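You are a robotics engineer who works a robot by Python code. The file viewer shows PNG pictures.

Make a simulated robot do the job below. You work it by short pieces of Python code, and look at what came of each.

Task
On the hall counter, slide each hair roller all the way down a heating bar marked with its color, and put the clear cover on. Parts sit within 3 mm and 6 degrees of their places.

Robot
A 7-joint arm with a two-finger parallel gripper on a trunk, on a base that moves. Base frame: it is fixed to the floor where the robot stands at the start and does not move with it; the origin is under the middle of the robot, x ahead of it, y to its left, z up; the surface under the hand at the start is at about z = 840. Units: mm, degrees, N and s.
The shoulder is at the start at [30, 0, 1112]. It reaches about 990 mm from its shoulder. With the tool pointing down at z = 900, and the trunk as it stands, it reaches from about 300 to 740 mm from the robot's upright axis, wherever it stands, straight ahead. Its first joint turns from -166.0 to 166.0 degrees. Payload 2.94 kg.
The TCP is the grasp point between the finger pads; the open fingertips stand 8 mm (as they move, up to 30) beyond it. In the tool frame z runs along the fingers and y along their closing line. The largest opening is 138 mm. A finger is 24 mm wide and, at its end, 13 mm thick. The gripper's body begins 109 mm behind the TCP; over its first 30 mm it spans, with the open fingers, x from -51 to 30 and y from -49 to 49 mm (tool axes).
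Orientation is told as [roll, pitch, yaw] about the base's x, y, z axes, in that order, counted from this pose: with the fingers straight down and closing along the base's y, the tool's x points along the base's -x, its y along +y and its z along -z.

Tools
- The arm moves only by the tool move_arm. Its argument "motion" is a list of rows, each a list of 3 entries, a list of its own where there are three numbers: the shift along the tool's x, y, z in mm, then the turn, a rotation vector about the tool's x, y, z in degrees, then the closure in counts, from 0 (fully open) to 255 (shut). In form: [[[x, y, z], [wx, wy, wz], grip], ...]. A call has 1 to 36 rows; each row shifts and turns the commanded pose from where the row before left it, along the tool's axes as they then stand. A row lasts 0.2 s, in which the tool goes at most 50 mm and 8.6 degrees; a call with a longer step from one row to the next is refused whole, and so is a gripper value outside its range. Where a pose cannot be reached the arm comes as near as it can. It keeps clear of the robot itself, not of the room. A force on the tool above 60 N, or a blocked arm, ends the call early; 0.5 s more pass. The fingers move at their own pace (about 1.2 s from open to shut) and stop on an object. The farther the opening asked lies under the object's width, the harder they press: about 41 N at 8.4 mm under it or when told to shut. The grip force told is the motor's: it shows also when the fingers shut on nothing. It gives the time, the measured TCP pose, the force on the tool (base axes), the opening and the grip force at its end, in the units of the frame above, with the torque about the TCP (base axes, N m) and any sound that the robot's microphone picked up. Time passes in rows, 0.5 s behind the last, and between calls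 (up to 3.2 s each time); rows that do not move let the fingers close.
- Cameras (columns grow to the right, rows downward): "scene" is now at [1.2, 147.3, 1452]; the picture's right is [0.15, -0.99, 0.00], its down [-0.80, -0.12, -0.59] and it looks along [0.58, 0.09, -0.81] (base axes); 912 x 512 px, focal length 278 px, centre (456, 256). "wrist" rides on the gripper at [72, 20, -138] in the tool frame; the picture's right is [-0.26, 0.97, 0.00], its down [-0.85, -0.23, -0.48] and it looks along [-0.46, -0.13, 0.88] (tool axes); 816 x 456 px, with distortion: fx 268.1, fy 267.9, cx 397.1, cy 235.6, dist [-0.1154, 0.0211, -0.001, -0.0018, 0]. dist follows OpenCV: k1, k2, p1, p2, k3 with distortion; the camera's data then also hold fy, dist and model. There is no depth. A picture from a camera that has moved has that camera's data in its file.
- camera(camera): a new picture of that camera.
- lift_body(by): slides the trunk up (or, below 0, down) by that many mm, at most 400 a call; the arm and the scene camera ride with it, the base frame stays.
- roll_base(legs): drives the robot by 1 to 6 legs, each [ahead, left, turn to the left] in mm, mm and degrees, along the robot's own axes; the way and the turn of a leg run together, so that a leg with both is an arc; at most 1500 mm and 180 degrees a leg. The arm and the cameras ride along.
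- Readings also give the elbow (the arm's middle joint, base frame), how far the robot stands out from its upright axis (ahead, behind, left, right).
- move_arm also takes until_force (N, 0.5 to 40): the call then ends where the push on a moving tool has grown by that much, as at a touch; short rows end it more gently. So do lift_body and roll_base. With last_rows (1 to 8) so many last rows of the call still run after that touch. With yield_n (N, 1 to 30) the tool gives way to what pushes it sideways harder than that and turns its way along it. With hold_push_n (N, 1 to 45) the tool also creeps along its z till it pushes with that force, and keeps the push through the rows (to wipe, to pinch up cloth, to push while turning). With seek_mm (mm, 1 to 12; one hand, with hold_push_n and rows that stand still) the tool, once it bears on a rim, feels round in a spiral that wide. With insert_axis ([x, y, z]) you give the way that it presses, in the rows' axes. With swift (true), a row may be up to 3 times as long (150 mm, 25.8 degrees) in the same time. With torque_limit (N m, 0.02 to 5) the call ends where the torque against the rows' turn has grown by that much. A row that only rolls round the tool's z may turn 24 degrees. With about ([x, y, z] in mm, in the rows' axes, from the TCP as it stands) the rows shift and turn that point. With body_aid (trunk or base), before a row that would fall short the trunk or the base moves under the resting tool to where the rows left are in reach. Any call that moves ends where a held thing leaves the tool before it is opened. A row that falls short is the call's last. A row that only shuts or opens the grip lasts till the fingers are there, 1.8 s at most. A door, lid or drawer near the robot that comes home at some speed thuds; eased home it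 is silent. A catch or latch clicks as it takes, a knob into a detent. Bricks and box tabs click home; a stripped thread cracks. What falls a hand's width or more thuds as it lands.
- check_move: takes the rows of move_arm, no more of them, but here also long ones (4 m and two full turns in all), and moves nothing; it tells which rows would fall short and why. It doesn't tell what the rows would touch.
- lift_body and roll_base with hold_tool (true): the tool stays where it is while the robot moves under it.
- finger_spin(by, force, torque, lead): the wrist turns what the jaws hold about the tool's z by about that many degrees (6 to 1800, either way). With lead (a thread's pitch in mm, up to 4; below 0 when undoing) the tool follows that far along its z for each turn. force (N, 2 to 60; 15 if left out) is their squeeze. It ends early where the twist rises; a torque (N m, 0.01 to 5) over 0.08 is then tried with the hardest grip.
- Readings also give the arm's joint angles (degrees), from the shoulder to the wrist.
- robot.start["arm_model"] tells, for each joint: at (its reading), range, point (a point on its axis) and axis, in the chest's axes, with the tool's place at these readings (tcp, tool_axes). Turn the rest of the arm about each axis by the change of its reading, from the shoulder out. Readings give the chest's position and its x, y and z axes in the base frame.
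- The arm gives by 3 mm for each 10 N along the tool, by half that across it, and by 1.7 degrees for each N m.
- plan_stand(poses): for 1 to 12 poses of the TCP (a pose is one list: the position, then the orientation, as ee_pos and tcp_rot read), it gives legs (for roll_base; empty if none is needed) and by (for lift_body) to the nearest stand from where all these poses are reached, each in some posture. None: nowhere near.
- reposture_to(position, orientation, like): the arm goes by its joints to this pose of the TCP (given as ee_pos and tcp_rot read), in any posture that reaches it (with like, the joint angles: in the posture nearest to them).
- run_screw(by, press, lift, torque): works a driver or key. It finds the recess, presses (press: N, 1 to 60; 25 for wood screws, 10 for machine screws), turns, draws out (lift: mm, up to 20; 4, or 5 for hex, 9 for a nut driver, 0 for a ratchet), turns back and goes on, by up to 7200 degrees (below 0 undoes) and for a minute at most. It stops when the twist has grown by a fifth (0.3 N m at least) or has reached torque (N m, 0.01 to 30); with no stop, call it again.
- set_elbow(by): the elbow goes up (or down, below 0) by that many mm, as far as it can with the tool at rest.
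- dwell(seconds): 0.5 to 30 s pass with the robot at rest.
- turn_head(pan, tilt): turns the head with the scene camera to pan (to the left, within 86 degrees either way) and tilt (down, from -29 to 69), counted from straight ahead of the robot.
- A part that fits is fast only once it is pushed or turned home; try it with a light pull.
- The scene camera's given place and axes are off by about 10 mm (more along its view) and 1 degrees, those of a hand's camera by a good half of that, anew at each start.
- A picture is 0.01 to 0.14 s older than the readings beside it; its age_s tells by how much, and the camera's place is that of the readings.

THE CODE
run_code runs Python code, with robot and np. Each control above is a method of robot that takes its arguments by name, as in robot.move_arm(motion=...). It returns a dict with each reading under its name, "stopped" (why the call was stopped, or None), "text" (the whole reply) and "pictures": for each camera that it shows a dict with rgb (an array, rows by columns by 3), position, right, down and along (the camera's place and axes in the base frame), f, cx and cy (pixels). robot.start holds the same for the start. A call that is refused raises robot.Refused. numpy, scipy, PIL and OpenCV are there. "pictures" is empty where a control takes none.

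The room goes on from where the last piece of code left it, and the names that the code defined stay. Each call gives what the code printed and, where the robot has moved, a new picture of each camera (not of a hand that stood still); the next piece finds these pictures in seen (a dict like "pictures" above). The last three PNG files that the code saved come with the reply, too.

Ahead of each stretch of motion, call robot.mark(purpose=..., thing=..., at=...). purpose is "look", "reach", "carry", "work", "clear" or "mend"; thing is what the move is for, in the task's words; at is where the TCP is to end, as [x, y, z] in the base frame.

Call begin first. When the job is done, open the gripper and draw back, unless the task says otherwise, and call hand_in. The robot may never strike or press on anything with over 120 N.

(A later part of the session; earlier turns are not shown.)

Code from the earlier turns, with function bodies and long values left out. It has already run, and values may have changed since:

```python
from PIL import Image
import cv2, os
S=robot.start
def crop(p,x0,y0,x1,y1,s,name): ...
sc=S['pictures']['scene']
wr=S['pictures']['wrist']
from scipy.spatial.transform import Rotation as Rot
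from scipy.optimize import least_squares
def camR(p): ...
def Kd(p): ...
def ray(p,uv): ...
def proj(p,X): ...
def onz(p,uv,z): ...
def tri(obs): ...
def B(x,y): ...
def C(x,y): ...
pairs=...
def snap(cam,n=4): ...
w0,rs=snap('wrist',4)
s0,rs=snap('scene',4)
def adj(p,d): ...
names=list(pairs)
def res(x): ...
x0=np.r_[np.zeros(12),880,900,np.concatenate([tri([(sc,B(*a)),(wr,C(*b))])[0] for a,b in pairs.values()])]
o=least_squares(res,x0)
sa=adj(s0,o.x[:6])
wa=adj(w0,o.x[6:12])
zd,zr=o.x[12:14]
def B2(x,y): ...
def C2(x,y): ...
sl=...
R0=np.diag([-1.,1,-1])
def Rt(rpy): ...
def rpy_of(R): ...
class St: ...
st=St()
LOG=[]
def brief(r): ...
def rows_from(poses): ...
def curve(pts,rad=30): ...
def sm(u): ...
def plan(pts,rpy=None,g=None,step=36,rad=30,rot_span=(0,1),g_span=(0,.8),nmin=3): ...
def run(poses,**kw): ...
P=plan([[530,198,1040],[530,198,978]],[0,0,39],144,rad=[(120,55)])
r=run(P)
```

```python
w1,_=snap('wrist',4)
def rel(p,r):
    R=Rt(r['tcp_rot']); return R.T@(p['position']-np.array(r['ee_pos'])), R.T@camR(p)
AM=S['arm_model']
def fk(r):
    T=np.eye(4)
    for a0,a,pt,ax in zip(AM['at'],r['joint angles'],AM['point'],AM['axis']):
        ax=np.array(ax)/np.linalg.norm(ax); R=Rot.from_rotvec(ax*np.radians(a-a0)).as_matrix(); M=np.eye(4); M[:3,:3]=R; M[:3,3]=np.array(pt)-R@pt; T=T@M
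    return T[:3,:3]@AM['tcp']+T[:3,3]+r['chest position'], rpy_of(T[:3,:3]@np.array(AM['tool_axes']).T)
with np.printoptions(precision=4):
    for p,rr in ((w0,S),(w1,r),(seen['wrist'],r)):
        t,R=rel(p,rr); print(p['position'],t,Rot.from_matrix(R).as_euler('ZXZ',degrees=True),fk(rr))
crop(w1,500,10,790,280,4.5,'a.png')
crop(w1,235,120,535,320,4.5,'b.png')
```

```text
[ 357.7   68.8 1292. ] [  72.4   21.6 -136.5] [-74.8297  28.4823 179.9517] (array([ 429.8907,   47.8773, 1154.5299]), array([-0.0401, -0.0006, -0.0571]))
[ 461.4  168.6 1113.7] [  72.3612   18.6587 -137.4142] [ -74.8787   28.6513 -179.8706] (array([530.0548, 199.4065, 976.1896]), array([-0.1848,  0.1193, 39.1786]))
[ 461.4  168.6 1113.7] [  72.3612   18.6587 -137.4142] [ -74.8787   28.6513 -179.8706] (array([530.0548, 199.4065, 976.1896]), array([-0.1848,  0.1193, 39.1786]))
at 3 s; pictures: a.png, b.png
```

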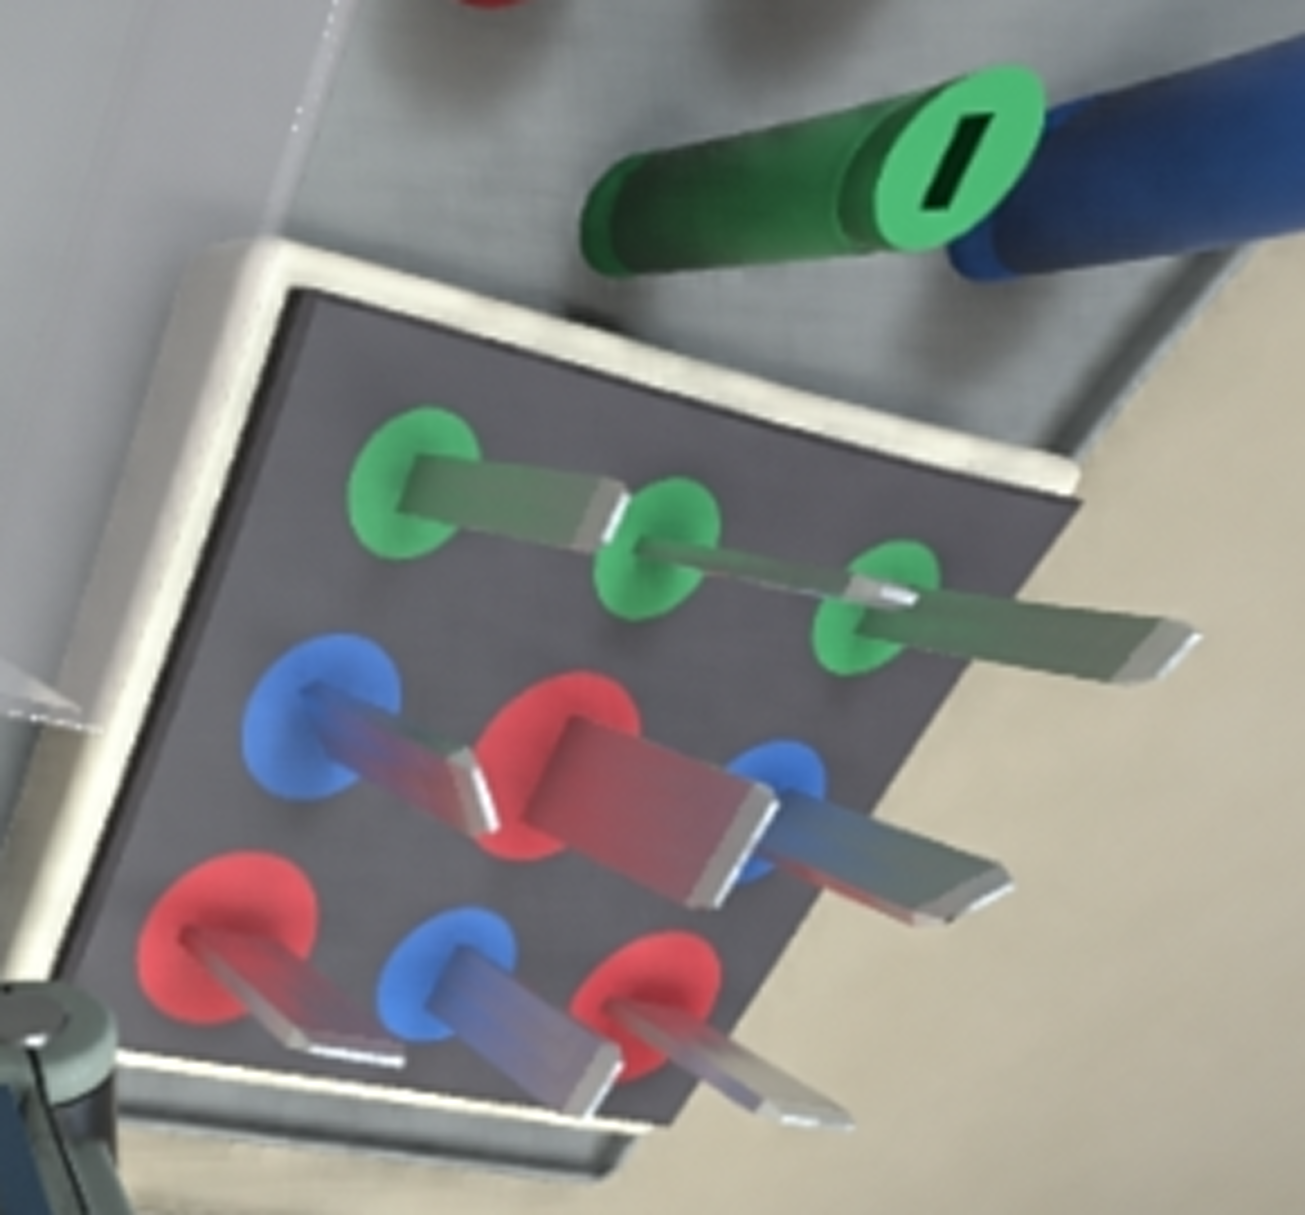

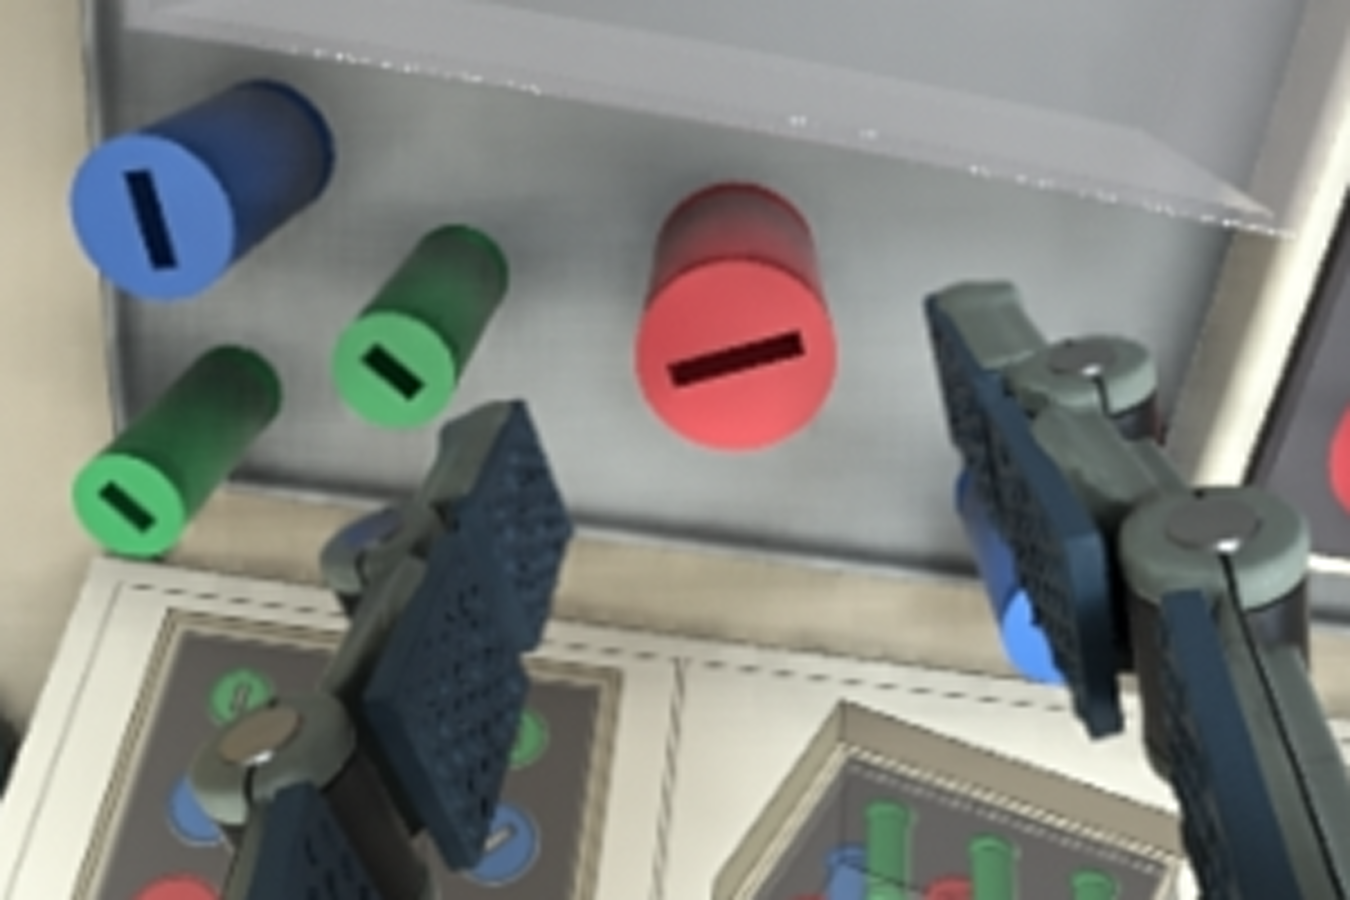

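```python
from scipy.ndimage import map_coordinates
def samp(im,uv):
    uv=np.asarray(uv); return np.stack([map_coordinates(im[...,c],[uv[...,1],uv[...,0]],order=1,mode='nearest') for c in range(3)],-1)
def hue(c,col):
    r,g,b=c[...,0],c[...,1],c[...,2]; s=r+g+b+1e-3
    return {'r':(r-np.maximum(g,b))/s,'g':(g-np.maximum(r,b))/s,'b':(b-np.maximum(r,g))/s}[col]
def edges(p,uv,n,hw=2.5):
    im=p['f32']; H,W=im.shape[:2]; t=np.linspace(-hw,hw,21); uv=uv.copy(); ok=np.ones(len(uv),bool)
    for it in range(3):
        pr=samp(im,uv[:,None]+t[None,:,None]*n[:,None]); ci=pr[:,:2].mean(1); co=pr[:,-2:].mean(1); d=co-ci
        f=((pr-ci[:,None])*d[:,None]).sum(-1)/((d*d).sum(-1)[:,None]+1e-6)
        off=np.zeros(len(uv))
        for i in range(len(uv)):
            j=np.where((f[i,:-1]<.5)&(f[i,1:]>=.5))[0]
            if len(j)!=1: ok[i]=False; continue
            j=j[0]; off[i]=t[j]+(.5-f[i,j])/(f[i,j+1]-f[i,j])*(t[1]-t[0])
        uv+=off[:,None]*n
    ok&=(np.abs(off)<.25)&(uv[:,0]>4)&(uv[:,0]<W-5)&(uv[:,1]>4)&(uv[:,1]<H-5)&(np.linalg.norm(d,axis=1)>25)
    return uv,ci,co,ok
def circ(c,r,n=72):
    a=np.arange(n)*2*np.pi/n; return np.array(c)+r*np.c_[np.cos(a),np.sin(a),0*a]
def circ_edges(p,c,r,col,kind,hw=2.5):
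    uv=proj(p,circ(c,r)); tg=np.roll(uv,-1,0)-np.roll(uv,1,0); n=np.c_[tg[:,1],-tg[:,0]]; n/=np.linalg.norm(n,axis=1,keepdims=True)
    if (n*(uv-uv.mean(0))).sum()<0: n=-n
    e,ci,co,ok=edges(p,uv,n,hw); ok&=hue(ci,col)>{'r':.25,'g':.13,'b':.17}[col]
    if ok.sum()<8: return e[:0]
    if kind=='disc':
        sat=(co.max(1)-co.min(1))/co.sum(1); ok&=(sat<.075)&(co.max(1)<ci.max(1)*.7)&(co[:,1]<=co[:,2]+2)
    else:
        m=np.percentile(ci[ok].max(1),75); ok&=ci.max(1)>.88*m
    return e[ok]
def rect(c,ang,L,W):
    u=np.array([np.cos(np.radians(ang)),np.sin(np.radians(ang)),0]); v=np.array([-u[1],u[0],0]); c=np.array(c,float)
    return np.array([c+a*L/2*u+b*W/2*v for a,b in((1,1),(-1,1),(-1,-1),(1,-1))])
def overlay(p,box,s,name,polys=(),pts=()):
    x0,y0,x1,y1=[int(v) for v in box]; x0=max(x0,0);y0=max(y0,0)
    c=cv2.resize(np.ascontiguousarray(p['rgb'][y0:y1,x0:x1]),None,fx=s,fy=s,interpolation=cv2.INTER_CUBIC)
    T=lambda uv:np.round(((np.asarray(uv)-[x0,y0]+.5)*s-.5)*16).astype(np.int32)
    for X in polys: cv2.polylines(c,[T(proj(p,X))],True,(255,255,0),1,cv2.LINE_AA,4)
    for e in pts:
        for q in T(e): cv2.circle(c,tuple(int(v) for v in q),20,(0,255,255),-1,cv2.LINE_AA,4)
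    Image.fromarray(c).save(name)
def A1(x,y): return np.array([500+(x+.5)/4.5-.5,10+(y+.5)/4.5-.5])
def B1(x,y): return np.array([235+(x+.5)/4.5-.5,120+(y+.5)/4.5-.5])
p1={'g_near':A1(958,160),'b_far':B1(151,219),'g2':B1(393,372),'g3':B1(128,507),'dG3':A1(415,482),'dG2':A1(657,549),'dG1':A1(876,608),'dB3':A1(322,718),'dR2':A1(555,767),'dR3':A1(228,939),'dB2':A1(447,975),'dR1':A1(647,1007)}
for k,uv in p1.items(): print(k,*tri([(w1,uv),(w0,C(*pairs[k][1]))]))
```

```text
g_near [330.18 359.4  906.01] [array([1. , 0.5]), array([-0.7,  0. ])]
b_far [548.41  96.86 911.3 ] [array([ 0.1, -0.1]), array([0. , 0.1])]
g2 [558.21 144.53 912.07] [array([ 0.2, -0.3]), array([0. , 0.2])]
g3 [607.92 103.55 910.22] [array([ 0., -0.]), array([0., 0.])]
dG3 [404.64 323.83 884.39] [array([1.3, 0.8]), array([-1. ,  0.1])]
dG2 [389.2  380.68 882.95] [array([0.9, 0.9]), array([-0.8, -0.1])]
dG1 [373.4  437.92 881.92] [array([0.7, 0.8]), array([-0.8, -0.1])]
dB3 [449.1  337.37 882.25] [array([0.9, 0.8]), array([-0.7, -0.1])]
dR2 [433.25 393.08 882.86] [array([0.5, 0.7]), array([-0.6, -0.2])]
dR3 [498.44 354.28 877.32] [array([0.6, 0.8]), array([-0.7, -0.2])]
dB2 [482.49 409.35 879.43] [array([0.4, 0.9]), array([-0.6, -0.3])]
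dR1 [465.66 461.39 883.84] [array([0.2, 0.6]), array([-0.4, -0.3])]
at 3 s; pictures: none, as the robot has not moved
```

```python
BARS={'G1':(-1,1,0),'G2':(-1,0,90),'G3':(-1,-1,0),'B1':(0,1,135),'R2':(0,0,0),'B3':(0,-1,45),'R1':(1,1,90),'B2':(1,0,0),'R3':(1,-1,90)}
M={'he':np.zeros(6),'base':np.array([432,389,15.5]),'zd':np.array([886.]),'grid':np.array([57.5,45.5,49.5]),'rd':np.array([20.,16,13]),'zr':np.array([909.]),'rr':np.array([17.,13,10]),'bias':np.zeros(4)}
RO={'bN':(288.3,429.5,122.3),'rA':(267.2,347.3,173.1),'rB':(301.6,293.5,135),'gN':(329.6,355,24.3),'bM':(554.1,285.3,96.6),'rC':(530.2,200,128.9),'gM':(558.2,144,72.9),'gF':(607.5,103,71),'bF':(548.2,96.5,29.5)}
for k,v in RO.items(): M[k]=np.array(v[:2],float)
SLOT={k:v[2] for k,v in RO.items()}
CI={'r':0,'b':1,'g':2}
def barpos(k,m=None,base='base'):
    m=m or M; i,j,a=BARS[k]; x,y,t=m[base]; t=np.radians(t); u=np.array([np.cos(t),np.sin(t)]); v=np.array([-u[1],u[0]])
    q=np.array([x,y])+v*j*m['grid'][0]+u*({-1:-m['grid'][1],0:0,1:m['grid'][2]}[i]); return np.r_[q,m['zd']]
V={}
def cam(name,m=None):
    m=m or M; v=V[name]; p=v['p']; q=dict(p); R=camR(p); t=p['position']
    if v['kind']=='w':
        t=v.get('t0',t); R=v.get('R0',R)
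        t=t+R@m['he'][:3]; R=R@Rot.from_rotvec(np.radians(m['he'][3:])).as_matrix()
    d=m['v_'+name]; R=Rot.from_rotvec(np.radians(d[3:])).as_matrix()@R
    q['position']=t+d[:3]; q['right'],q['down'],q['along']=R.T; return q
def feat(k,m,v):
    if k in BARS: return barpos(k,m,v.get('base','base')),m['rd'][CI[k[0].lower()]]
    return np.r_[m[k],m['zr']],m['rr'][CI[k[0]]]
def cres(q,c,r,e):
    X=onz(q,e,c[2]); d=X-c; d/=np.linalg.norm(d,axis=1,keepdims=True)
    P0=proj(q,c+r*d); P1=proj(q,c+r*d+.05*np.c_[-d[:,1],d[:,0],0*d[:,0]]); tg=P1-P0; n=np.c_[tg[:,1],-tg[:,0]]; n/=np.linalg.norm(n,axis=1,keepdims=True)
    n*=np.sign((n*(P0-proj(q,c))).sum(1))[:,None]
    return ((e-P0)*n).sum(1)
def extract(name,keys=None,search=4):
    v=V[name]; q=cam(name); v['e']={}
    for k in keys or v['keys']:
        c,r=feat(k,M,v); col=k[0].lower(); kind='disc' if k in BARS else 'top'
        cc=(c-q['position'])@camR(q)
        if cc[2]<=0 or np.hypot(cc[0],cc[1])/cc[2]>2.0: continue
        best=(0,c)
        for dx in ([0] if not search else [0,-search,search]):
            for dy in ([0] if not search else [0,-search,search]):
                e=circ_edges(q,c+[dx,dy,0],r,col,kind)
                if len(e)>best[0]+3: best=(len(e),c+[dx,dy,0])
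        c2=best[1].copy(); good=False
        for it in range(2):
            e=circ_edges(q,c2,r,col,kind)
            if len(e)<16: good=False; break
            o=least_squares(lambda x:np.r_[cres(q,np.r_[x[:2],c[2]],x[2],e),(x[2]-r)*.5],np.r_[c2[:2],r],loss='soft_l1',f_scale=.2); c2[:2]=o.x[:2]; r=o.x[2]; good=True
        if good:
            e=e[np.abs(o.fun[:-1])<.45]
            if len(e)>=16: v['e'][k]=e
    print(name,{k:len(e) for k,e in v['e'].items()})
def addview(name,p,kind,keys,d0=None,**kw):
    V[name]=dict(p=p,kind=kind,keys=list(keys),**kw); M['v_'+name]=np.zeros(6) if d0 is None else np.array(d0)
def vres(name,m):
    v=V[name]; q=cam(name,m); out=[]
    for k,e in v['e'].items():
        c,r=feat(k,m,v); b=m['bias'][(v['kind']=='s')*2+(k not in BARS)]
        out.append((cres(q,c,r,e)-b)/.35)
    d=m['v_'+name]; out.append(d/(np.r_[[.6]*3,[.1]*3] if v['kind']=='w' else np.r_[[7]*3,[.7]*3]))
    return np.concatenate(out)
EXTRA=[]
def ba(free=None,views=None,show=True):
    views=views or list(V); free=free or [k for k in M if not k.startswith('v_') or k[2:] in views]
    sz=np.cumsum([0]+[len(M[k]) for k in free]); x0=np.concatenate([M[k] for k in free])
    def un(x):
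        m=dict(M)
        for i,k in enumerate(free): m[k]=x[sz[i]:sz[i+1]]
        return m
    def pri(x,m): return np.concatenate([m['he']/np.r_[[3.5]*3,[.4]*3],m['bias']/.3,(x-x0)/200]+[f(m) for f in EXTRA])
    x=x0.copy()
    for it in range(4):
        m=un(x); rs=[vres(n,m) for n in views]+[pri(x,m)]; r0=np.concatenate(rs); J=np.zeros((len(r0),len(x)))
        for i,k in enumerate(free):
            for j in range(sz[i],sz[i+1]):
                y=x.copy(); y[j]+=1e-3; m=un(y)
                J[:,j]=(np.concatenate([vres(n,m) if not((k.startswith('v_') and k!='v_'+n) or (k in RO and k not in V[n]['e']) or (k.startswith('base') and k!=V[n].get('base','base'))) else rs[a] for a,n in enumerate(views)]+[pri(y,m)])-r0)/1e-3
        dx=np.linalg.lstsq(J,-r0,rcond=None)[0]; x+=dx
        if np.abs(dx).max()<.02: break
    sd=np.sqrt(np.diag(np.linalg.inv(J.T@J))); M.update({k:v.copy() for k,v in un(x).items()})
    if show:
        for i,k in enumerate(free): print(k,M[k],'+-',sd[sz[i]:sz[i+1]])
    print('rms px',{n:round(float(np.sqrt(np.mean(vres(n,M)[:-6]**2))*.35),3) for n in views})
addview('w0',w0,'w',list(BARS)+['gN','rB','bF','gM','gF','rC']); addview('w1',w1,'w',list(BARS)+['gN','bF','gM','gF','rC']); addview('s0',s0,'s',list(BARS)+list(RO),o.x[:6])
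import time; t=time.time()
for n in V: extract(n)
ba(show=False)
for n in V: extract(n,search=0)
ba(); print(time.time()-t)
def showv(n,box,s,name): overlay(cam(n),box,s,name,[circ(*feat(k,M,V[n])) for k in V[n]['keys']],V[n]['e'].values())
showv('w1',(500,10,790,280),4,'a.png'); showv('w1',(235,120,535,320),4,'b.png'); showv('s0',(330,195,550,335),6,'c.png')
```

```text
w0 {'G1': 59, 'G2': 61, 'G3': 54, 'B1': 54, 'R2': 54, 'B3': 38, 'R1': 58, 'B2': 55, 'R3': 57, 'gN': 69, 'rB': 30, 'gM': 60, 'gF': 51, 'rC': 37}
w1 {'G1': 51, 'G2': 56, 'G3': 58, 'B1': 26, 'R2': 41, 'B3': 53, 'R1': 42, 'B2': 56, 'R3': 61, 'gN': 64, 'bF': 31, 'gM': 64, 'gF': 56, 'rC': 60}
s0 {'G1': 57, 'G2': 45, 'G3': 57, 'B1': 27, 'R2': 45, 'R1': 30, 'B2': 25, 'R3': 39, 'rA': 58, 'rB': 54, 'rC': 50, 'gF': 21, 'bF': 23}
rms px {'w0': 0.104, 'w1': 0.097, 's0': 0.19}
w0 {'G1': 59, 'G2': 61, 'G3': 54, 'B1': 53, 'R2': 54, 'B3': 38, 'R1': 58, 'B2': 55, 'R3': 57, 'gN': 69, 'rB': 30, 'gM': 60, 'gF': 50, 'rC': 37}
w1 {'G1': 52, 'G2': 56, 'G3': 58, 'B1': 26, 'R2': 41, 'B3': 53, 'R1': 42, 'B2': 56, 'R3': 61, 'gN': 64, 'bF': 32, 'gM': 65, 'gF': 56, 'rC': 60}
s0 {'G1': 57, 'G2': 44, 'G3': 57, 'B1': 27, 'R2': 45, 'R1': 30, 'B2': 25, 'R3': 38, 'rA': 56, 'rB': 54, 'gN': 17, 'rC': 51, 'gM': 18, 'gF': 19, 'bF': 23}
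he [-2.55  0.95  1.8  -0.26  0.01  0.02] +- [1.65 2.03 2.91 0.08 0.17 0.28]
base [437.1  389.52  15.48] +- [1.7  1.83 0.32]
zd [882.72] +- [3.59]
grid [57.77 45.88 49.91] +- [0.28 0.22 0.24]
rd [20.42 16.87 13.38] +- [0.12 0.1  0.09]
zr [904.8] +- [3.53]
rr [18.42 15.01 11.49] +- [0.1  0.12 0.07]
bias [ 0.14 -0.03  0.11  0.03] +- [0.05 0.05 0.03 0.03]
bN [288.3 429.5] +- [200. 200.]
rA [270.09 349.9 ] +- [1.4  1.54]
rB [305.22 295.85] +- [1.3  1.44]
gN [334.03 356.92] +- [1.45 1.56]
bM [554.1 285.3] +- [200. 200.]
rC [536.95 199.64] +- [1.78 1.99]
gM [564.86 142.37] +- [1.94 2.15]
gF [614.56 100.62] +- [2.18 2.4 ]
bF [554.48  93.62] +- [2.   2.17]
v_w0 [-0.02 -0.13 -0.12  0.01 -0.07 -0.02] +- [0.58 0.58 0.58 0.07 0.08 0.07]
v_w1 [ 0.01  0.07  0.09 -0.04  0.03  0.02] +- [0.58 0.58 0.58 0.07 0.08 0.07]
v_s0 [ 1.63  8.75  4.81 -0.29 -0.84  0.41] +- [2.02 2.27 3.49 0.08 0.12 0.32]
rms px {'w0': 0.103, 'w1': 0.1, 's0': 0.199}
7.987210273742676
at 3 s; pictures: a.png, b.png, c.png
```

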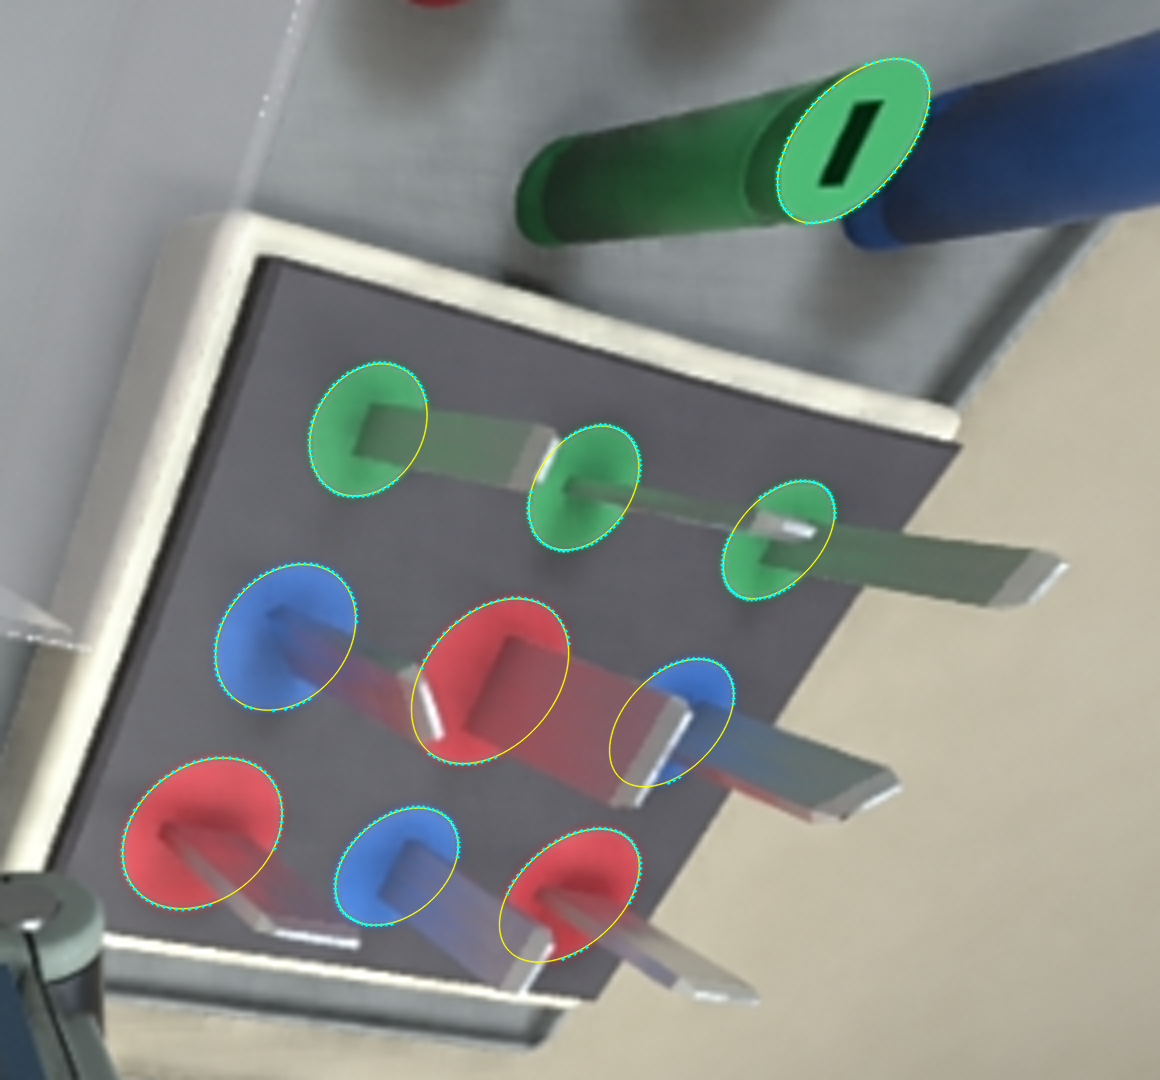

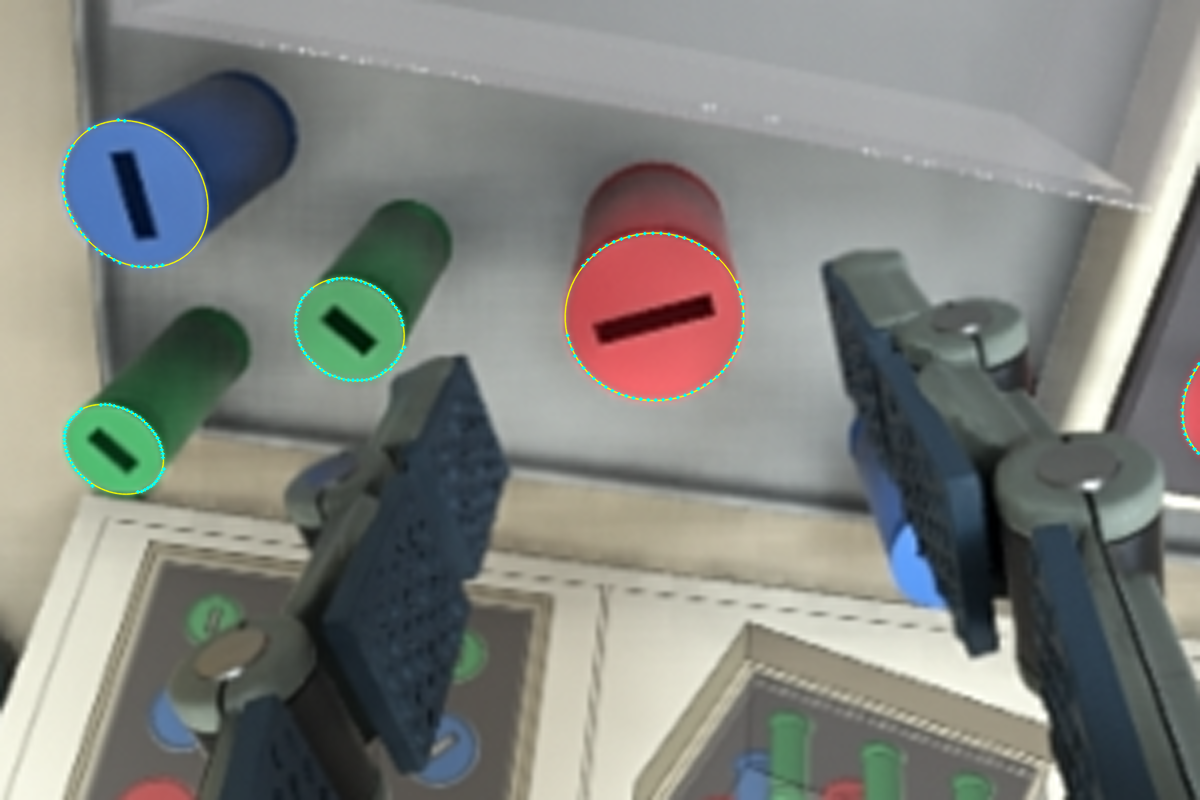

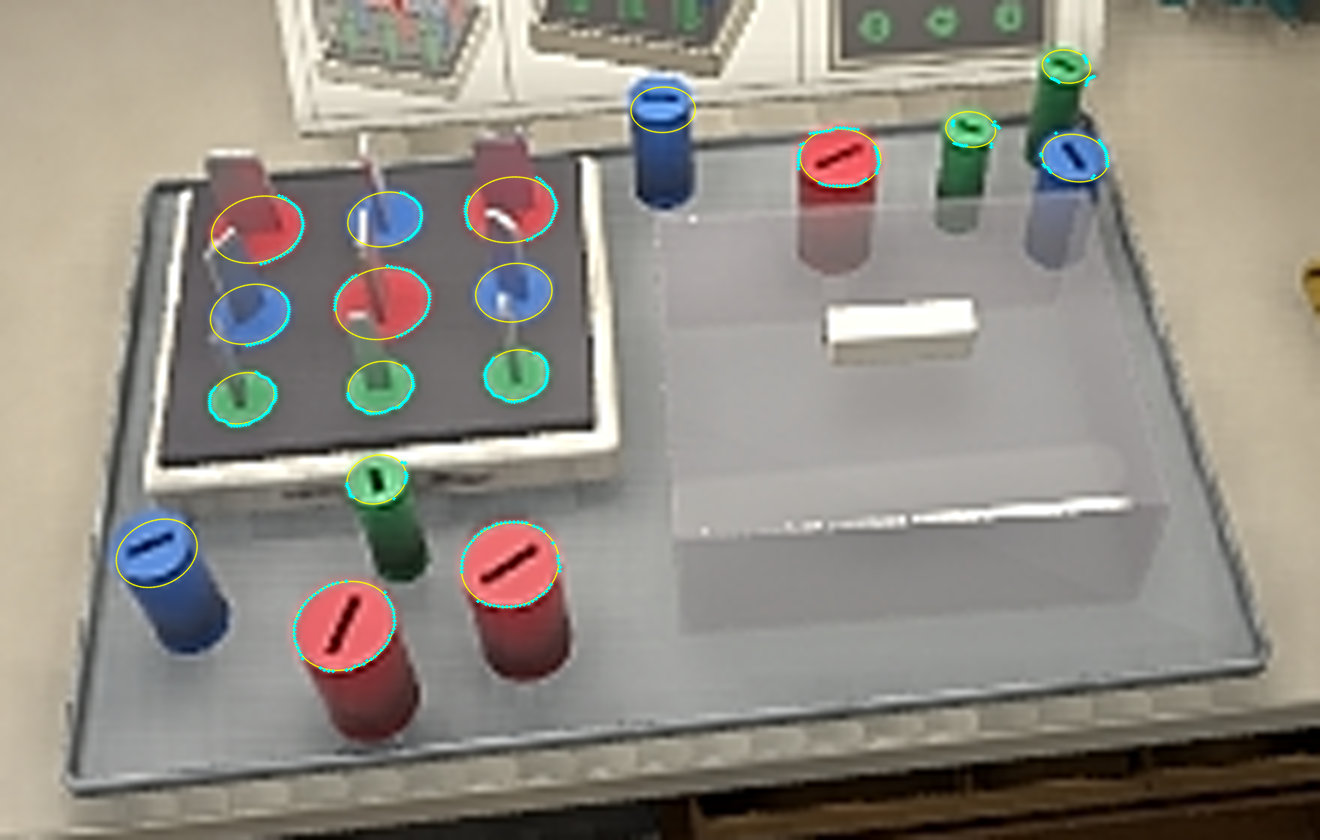

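```python
for k in ('gM','gF','gN','bF'): V['s0']['e'].pop(k,None)
EXTRA[:]=[lambda m:np.array([(m['grid'][0]-58)/.15])]
ba(show=False); print({k:M[k] for k in('he','base','zd','zr','rr','grid','rC')})
q=cam('s0')
for k in ('bN','bM'): M[k]=onz(q,(sl[k][0]+sl[k][1])/2,M['zr'][0])[:2]
def slotfit(q,c,ang,col,show=True):
    L={'r':26.,'b':19.,'g':12.}[col]; W=4.5; x=np.array([c[0],c[1],ang,L,W])
    for it in range(3):
        cs=rect([x[0],x[1],c[2]],x[2],x[3],x[4]); E=[];side=[]
        for i in range(4):
            a,b=cs[i],cs[(i+1)%4]; ln=np.linalg.norm(b-a); ts=np.linspace(1.4/ln,1-1.4/ln,max(3,int(ln*1.5)))
            uv=proj(q,a+ts[:,None]*(b-a)); tg=proj(q,b)-proj(q,a); n=np.array([tg[1],-tg[0]])/np.linalg.norm(tg)
            if n@(uv.mean(0)-proj(q,cs.mean(0)))<0: n=-n
            e,ci,co,ok=edges(q,uv,np.tile(n,(len(uv),1)),2.0); ok&=co.max(1)>ci.max(1)+30
            E+=list(e[ok]); side+=[i]*ok.sum()
        X=onz(q,np.array(E),c[2])[:,:2]; side=np.array(side)
        def f(y):
            u=np.array([np.cos(np.radians(y[2])),np.sin(np.radians(y[2]))]); v=np.array([-u[1],u[0]]); a=(X-y[:2])@u; b=(X-y[:2])@v
            return np.r_[np.choose(side,[b-y[4]/2,-a-y[3]/2,-b-y[4]/2,a-y[3]/2]),(y-x)*1e-3]
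        o=least_squares(f,x,loss='soft_l1',f_scale=.15); x=o.x
    if show: print('slot off',x[:2]-c[:2],'ang,L,W',x[2:],'n',len(X),'rms',o.fun.std().round(3))
    return x
for k in ('rC','bF','gM','gF','gN'):
    print(k,end=' '); SLOT[k]=slotfit(cam('w1'),np.r_[M[k],M['zr']],SLOT[k],k[0])[2]
q=cam('w1')
def barpoly(k,h):
    return rect(barpos(k)+[0,0,h],M['base'][2]+BARS[k][2],{'R':24.5,'B':17.5,'G':10.5}[k[0]],3)
for k,uv in {'R3':A1(355,1055),'R2':A1(742,850),'G3':A1(618,517),'B3':A1(483,793),'G1':A1(1183,655)}.items():
    o_=least_squares(lambda h:proj(q,barpos(k)+[0,0,h[0]])-uv,[50]); print(k,'tip height',o_.x,o_.fun)
overlay(q,(500,10,790,280),4.5,'a.png',[barpoly(k,h) for k in BARS for h in (0,54)]+[circ(np.r_[M['gN'],M['zr']-62],M['rr'][2])])
Rw=Rt(r['tcp_rot']); tp=fk(r)[0]
fing=[np.array([[x,s*30,z] for x,z in((12,29),(-12,29),(-12,0),(12,0))])@Rw.T+tp for s in(1,-1)]
overlay(q,(235,120,535,320),4.5,'b.png',fing+[circ(np.r_[M[k],M['zr']-62],M['rr'][CI[k[0]]]) for k in('rC','bF','gM','gF')])
q0=cam('w0'); tp0=fk(S)[0]
overlay(q0,(200,150,660,380),3,'c.png',[np.array([[x,s*69,z] for x,z in((12,8),(-12,8),(-12,-21),(12,-21))])@R0.T+tp0 for s in(1,-1)])
```

```text
rms px {'w0': 0.102, 'w1': 0.098, 's0': 0.12}
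{'he': array([-2.71,  0.89,  2.79, -0.24,  0.04,  0.01]), 'base': array([437.33, 390.21,  15.49]), 'zd': array([881.18]), 'zr': array([903.23]), 'rr': array([18.48, 15.02, 11.53]), 'grid': array([57.95, 45.98, 50.01]), 'rC': array([537.46, 199.84])}
rC slot off [ 0.   -0.02] ang,L,W [129.71  24.83   4.71] n 88 rms 0.054
bF slot off [ 0.04 -0.03] ang,L,W [29.18 17.78  4.8 ] n 66 rms 0.043
gM slot off [ 0.07 -0.07] ang,L,W [69.1  11.58  4.69] n 48 rms 0.029
gF slot off [ 0.16 -0.14] ang,L,W [63.63 11.73  4.66] n 46 rms 0.029
gN slot off [-0.02 -0.04] ang,L,W [26.62 11.99  4.71] n 48 rms 0.034
R3 tip height [49.5] [ 0.11 -0.12]
R2 tip height [49.09] [-0.37  0.82]
G3 tip height [50.51] [-0.08  0.44]
B3 tip height [48.93] [-0.52  1.02]
G1 tip height [50.5] [-0.04  0.32]
at 3 s; pictures: a.png, b.png, c.png
```

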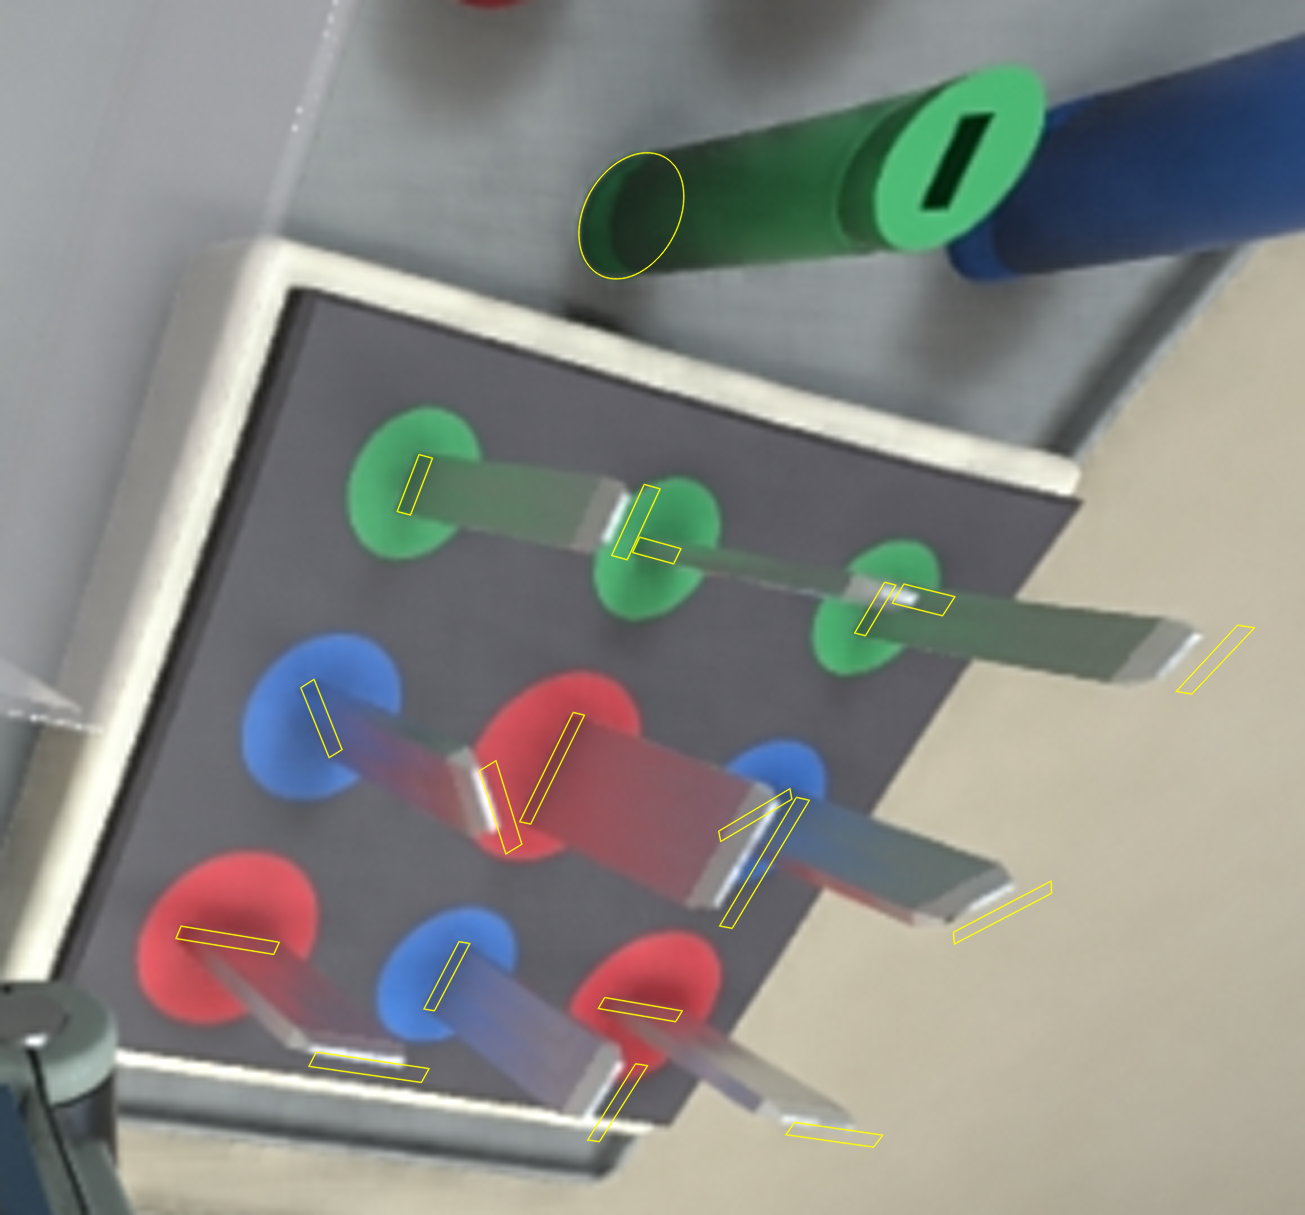

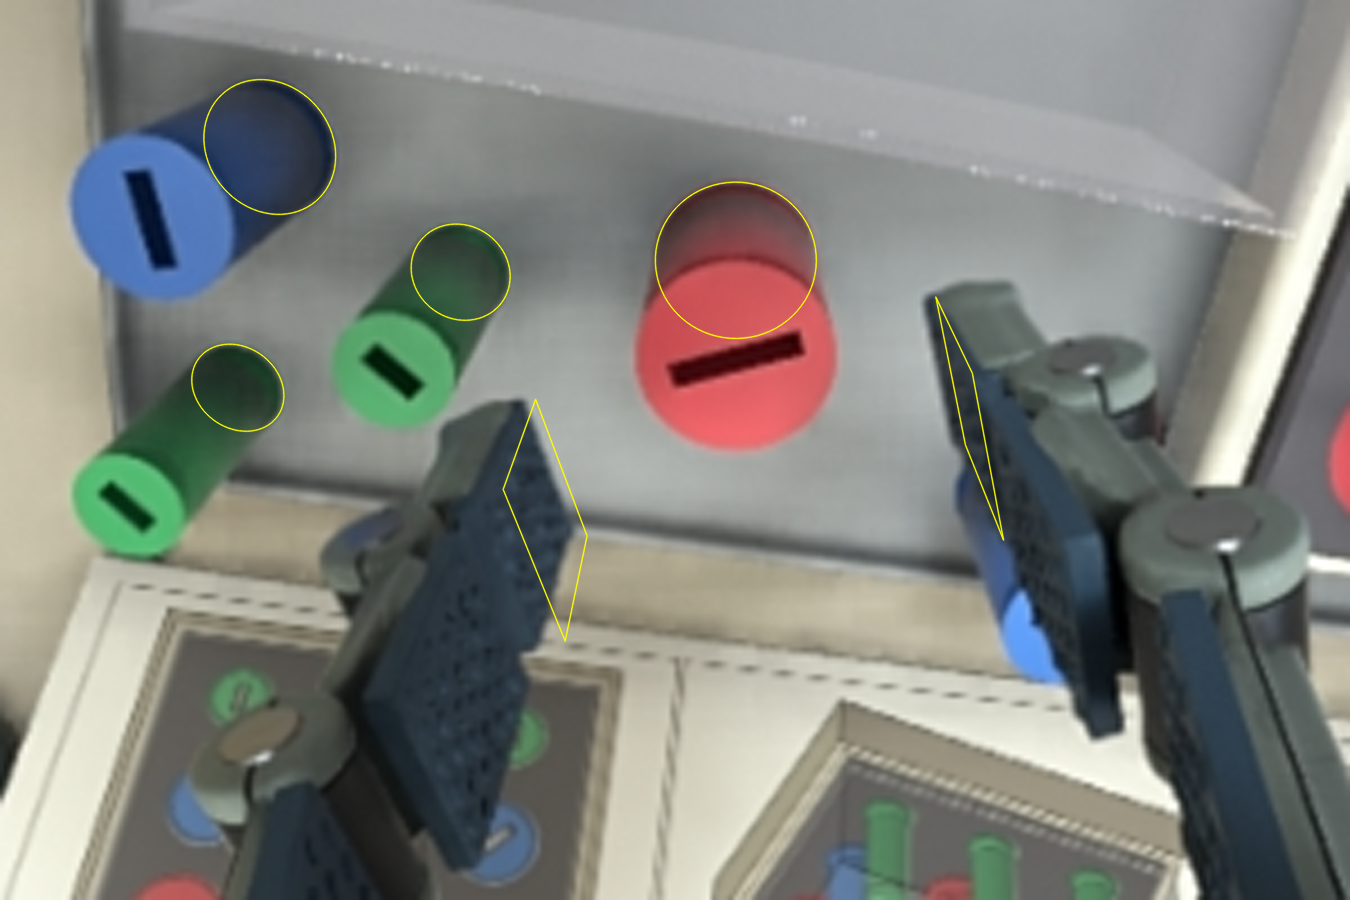

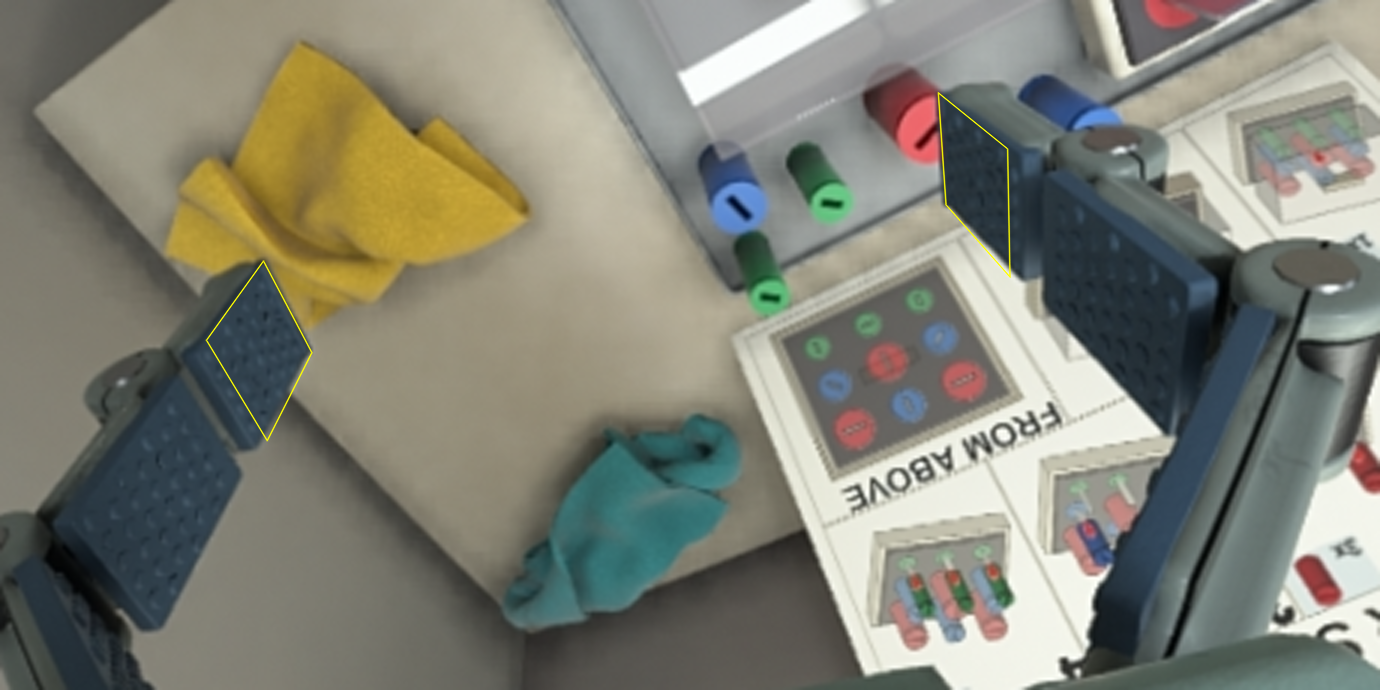

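```python
TN=np.array([72.,20,-138]); RN=Rot.from_euler('ZXZ',[-74.85,28.55,180.0],degrees=True).as_matrix()
tc_f=R0.T@(cam('w0')['position']-fk(S)[0]); print('camera in tool',tc_f)
def prior_pose(p,r):
    f,fr=fk(r); Rm=Rot.from_matrix([Rt(r['tcp_rot']),Rt(fr),camR(p)@RN.T]).mean().as_matrix()
    t=(np.array(r['ee_pos'])+f+p['position']-Rm@TN)/3
    return dict(t0=t+Rm@TN,R0=Rm@RN,r=r,cmd=(st.p.copy(),st.R.copy()))
V['w0'].update(prior_pose(w0,S)); V['w1'].update(prior_pose(w1,r))
def Ttc(m=None):
    m=m or M; return TN+RN@m['he'][:3], RN@Rot.from_rotvec(np.radians(m['he'][3:])).as_matrix()
EXTRA[:]=[lambda m:np.array([(m['grid'][0]-58)/.15]),lambda m:(Ttc(m)[0]-tc_f)/np.array([.8,.5,1.5])]
def tool(name):
    q=cam(name); t,R=Ttc(); Rw=camR(q)@R.T; return q['position']-Rw@t,Rw
ba(show=False); print({k:M[k] for k in('he','base','zd','zr','rr','grid','rC')}); tp,Rw=tool('w1'); print(tp,rpy_of(Rw))
def cnt(w): return (138-w)/138*255
def grasp(k,view,yaw,name):
    tp,Rw=tool(view); tgt=np.r_[M[k],M['zr']+3]; c=st.p+tgt-tp; dy=yaw-rpy_of(Rw)[2]
    print('shift',tgt-tp,'dyaw',dy)
    rp=rpy_of(st.R)+[0,0,dy]
    P=plan([c+[0,0,38],c],rp,None,step=22,rad=12,rot_span=(0,.6)); g=cnt(2*M['rr'][CI[k[0]]]-7)
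    P+=[(P[-1][0],P[-1][1],g)]
    robot.mark(purpose='reach',thing=name,at=[round(float(v),1) for v in tgt]); return run(P)
r=grasp('rC','w1',SLOT['rC']-90,'red hair roller')
```

```text
camera in tool [  70.89   17.6  -135.52]
rms px {'w0': 0.102, 'w1': 0.098, 's0': 0.12}
{'he': array([-2.16,  0.06,  2.78, -0.24,  0.17, -0.21]), 'base': array([435.38, 390.95,  15.76]), 'zd': array([881.09]), 'zr': array([903.15]), 'rr': array([18.49, 15.03, 11.54]), 'grid': array([57.98, 46.01, 50.04]), 'rC': array([536.48, 200.95])}
[529.94 198.68 975.94] [-0.19  0.13 39.16]
shift [  6.54   2.28 -69.78] dyaw 0.5517479521504853
t 5.3 pos [536.7, 201.2, 908.2] rot [-0.2, 0.2, 39.6] F [0.4, 0.5, -1.0] M [0.01, -0.02, 0.0] w 36.7 gf 24.1 stop None
   cmd [536.54 200.28 908.22] [ 0.    0.   39.55] q [-23.6, 38.6, -2.7, 90.2, 1.9, 51.2, -19.2] chest [0.1, 0.0, 1111.9]
   >> joints allow a turn about the tool's z of: [230.0, -190.0]
at 5 s; pictures: scene, wrist
```

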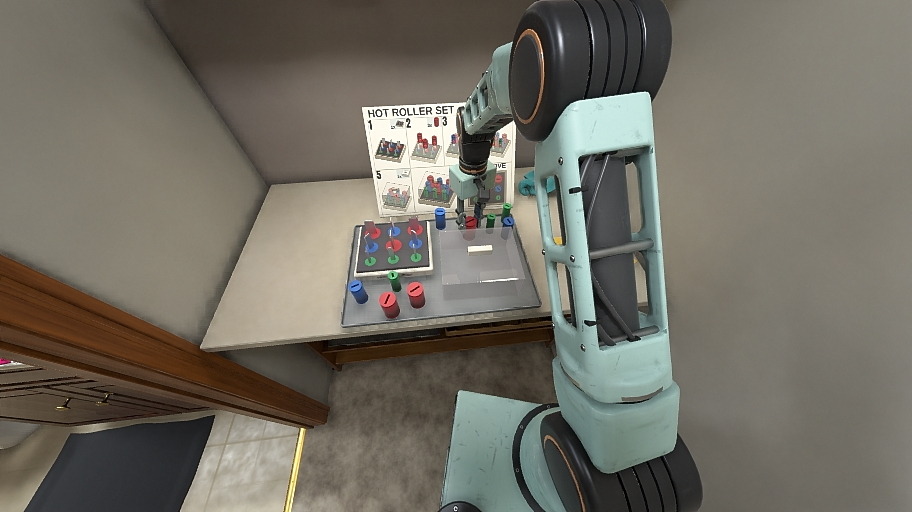

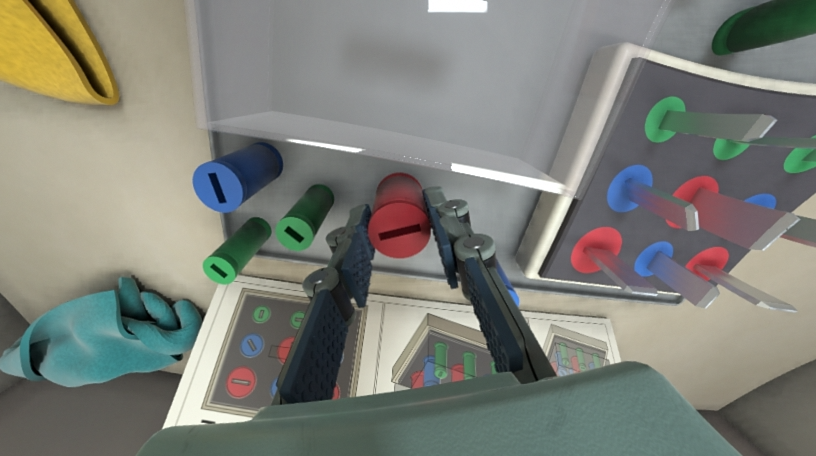

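```python
LEFT=set(RO); NV=[2]; BASE=['base']; DONE=[]
def look(keys=None,search=0,n=3):
    p,_=snap('wrist',n); name='w%d'%NV[0]; NV[0]+=1
    addview(name,p,'w',keys or [k for k in BARS if k not in DONE]+sorted(LEFT),base=BASE[0],**prior_pose(p,st.last)); extract(name,search=search); return name
HR=60.
def inhand(name,col,ang0,fn='a.png'):
    q=cam(name); tp,Rw=tool(name); rr=M['rr'][CI[col]]; c=tp+Rw@[0,0,3.]
    for it in range(3):
        e=circ_edges(q,c,rr,col,'top',hw=3.5 if it==0 else 2.5)
        o=least_squares(lambda x:cres(q,x,rr,e)-M['bias'][1],c,loss='cauchy',f_scale=.25); c=o.x
    cb=c-[0,0,HR]
    for it in range(3):
        X=circ(cb,rr,144); uv=proj(q,X); tg=np.roll(uv,-1,0)-np.roll(uv,1,0); n=np.c_[tg[:,1],-tg[:,0]]; n/=np.linalg.norm(n,axis=1,keepdims=True)
        if (n*(uv-uv.mean(0))).sum()<0: n=-n
        d=(q['position']-cb)[:2]; d/=np.linalg.norm(d); sel=((X-cb)[:,:2]@d)/rr>.35
        eb,ci,co,ok=edges(q,uv[sel],n[sel],2.0); eb=eb[ok&(hue(ci,col)>.1)]
        if len(eb)<10: break
        ob=least_squares(lambda x:cres(q,np.r_[x,cb[2]],rr,eb),cb[:2],loss='cauchy',f_scale=.25); cb[:2]=ob.x
    s=slotfit(q,c,ang0,col)
    print('tool',tp,rpy_of(Rw),'top',c,'in tool',Rw.T@(c-tp),'n',len(e),'bottom-top',(cb-c)[:2],'n',len(eb),'slot-yaw',round(s[2]-rpy_of(Rw)[2],2))
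    u=proj(q,c); overlay(q,(u[0]-90,u[1]-110,u[0]+90,u[1]+50),5,fn,[circ(c,rr),circ(cb,rr),rect([s[0],s[1],c[2]],*s[2:])],[eb])
    return c,cb,s
LEFT.discard('rC'); v=look(); ba(show=False); print({k:M[k] for k in('he','base','zd','zr','rr','grid','v_w0','v_w1','v_w2')})
c,cb,s=inhand(v,'r',SLOT['rC']); print(M['rC'],fk(r))
```

```text
w2 {'G1': 28, 'G2': 31, 'G3': 60, 'B1': 22, 'R2': 34, 'B3': 60, 'R1': 37, 'B2': 52, 'R3': 62, 'bF': 69, 'gF': 66, 'gM': 65}
rms px {'w0': 0.103, 'w1': 0.098, 's0': 0.12, 'w2': 0.104}
{'he': array([-2.06, -0.03,  2.75, -0.25,  0.18, -0.16]), 'base': array([435.84, 391.34,  15.72]), 'zd': array([881.38]), 'zr': array([903.43]), 'rr': array([18.47, 15.03, 11.53]), 'grid': array([57.99, 46.01, 50.02]), 'v_w0': array([ 0.02,  0.27,  0.06,  0.  , -0.  ,  0.03]), 'v_w1': array([ 0.6 ,  0.03,  0.16, -0.01, -0.02, -0.01]), 'v_w2': array([-0.63, -0.36, -0.28,  0.02,  0.02, -0.01])}
slot off [0.02 0.04] ang,L,W [129.65  24.89   4.93] n 87 rms 0.036
tool [536.86 200.5  907.11] [-0.14  0.17 39.56] top [537.38 200.82 903.22] in tool [-0.61 -0.08  3.89] n 45 bottom-top [-0.86  0.01] n 56 slot-yaw 90.1
[536.77 201.26] (array([537.5 , 200.81, 907.46]), array([-0.2 ,  0.03, 39.5 ]))
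at 5 s; pictures: a.png
```

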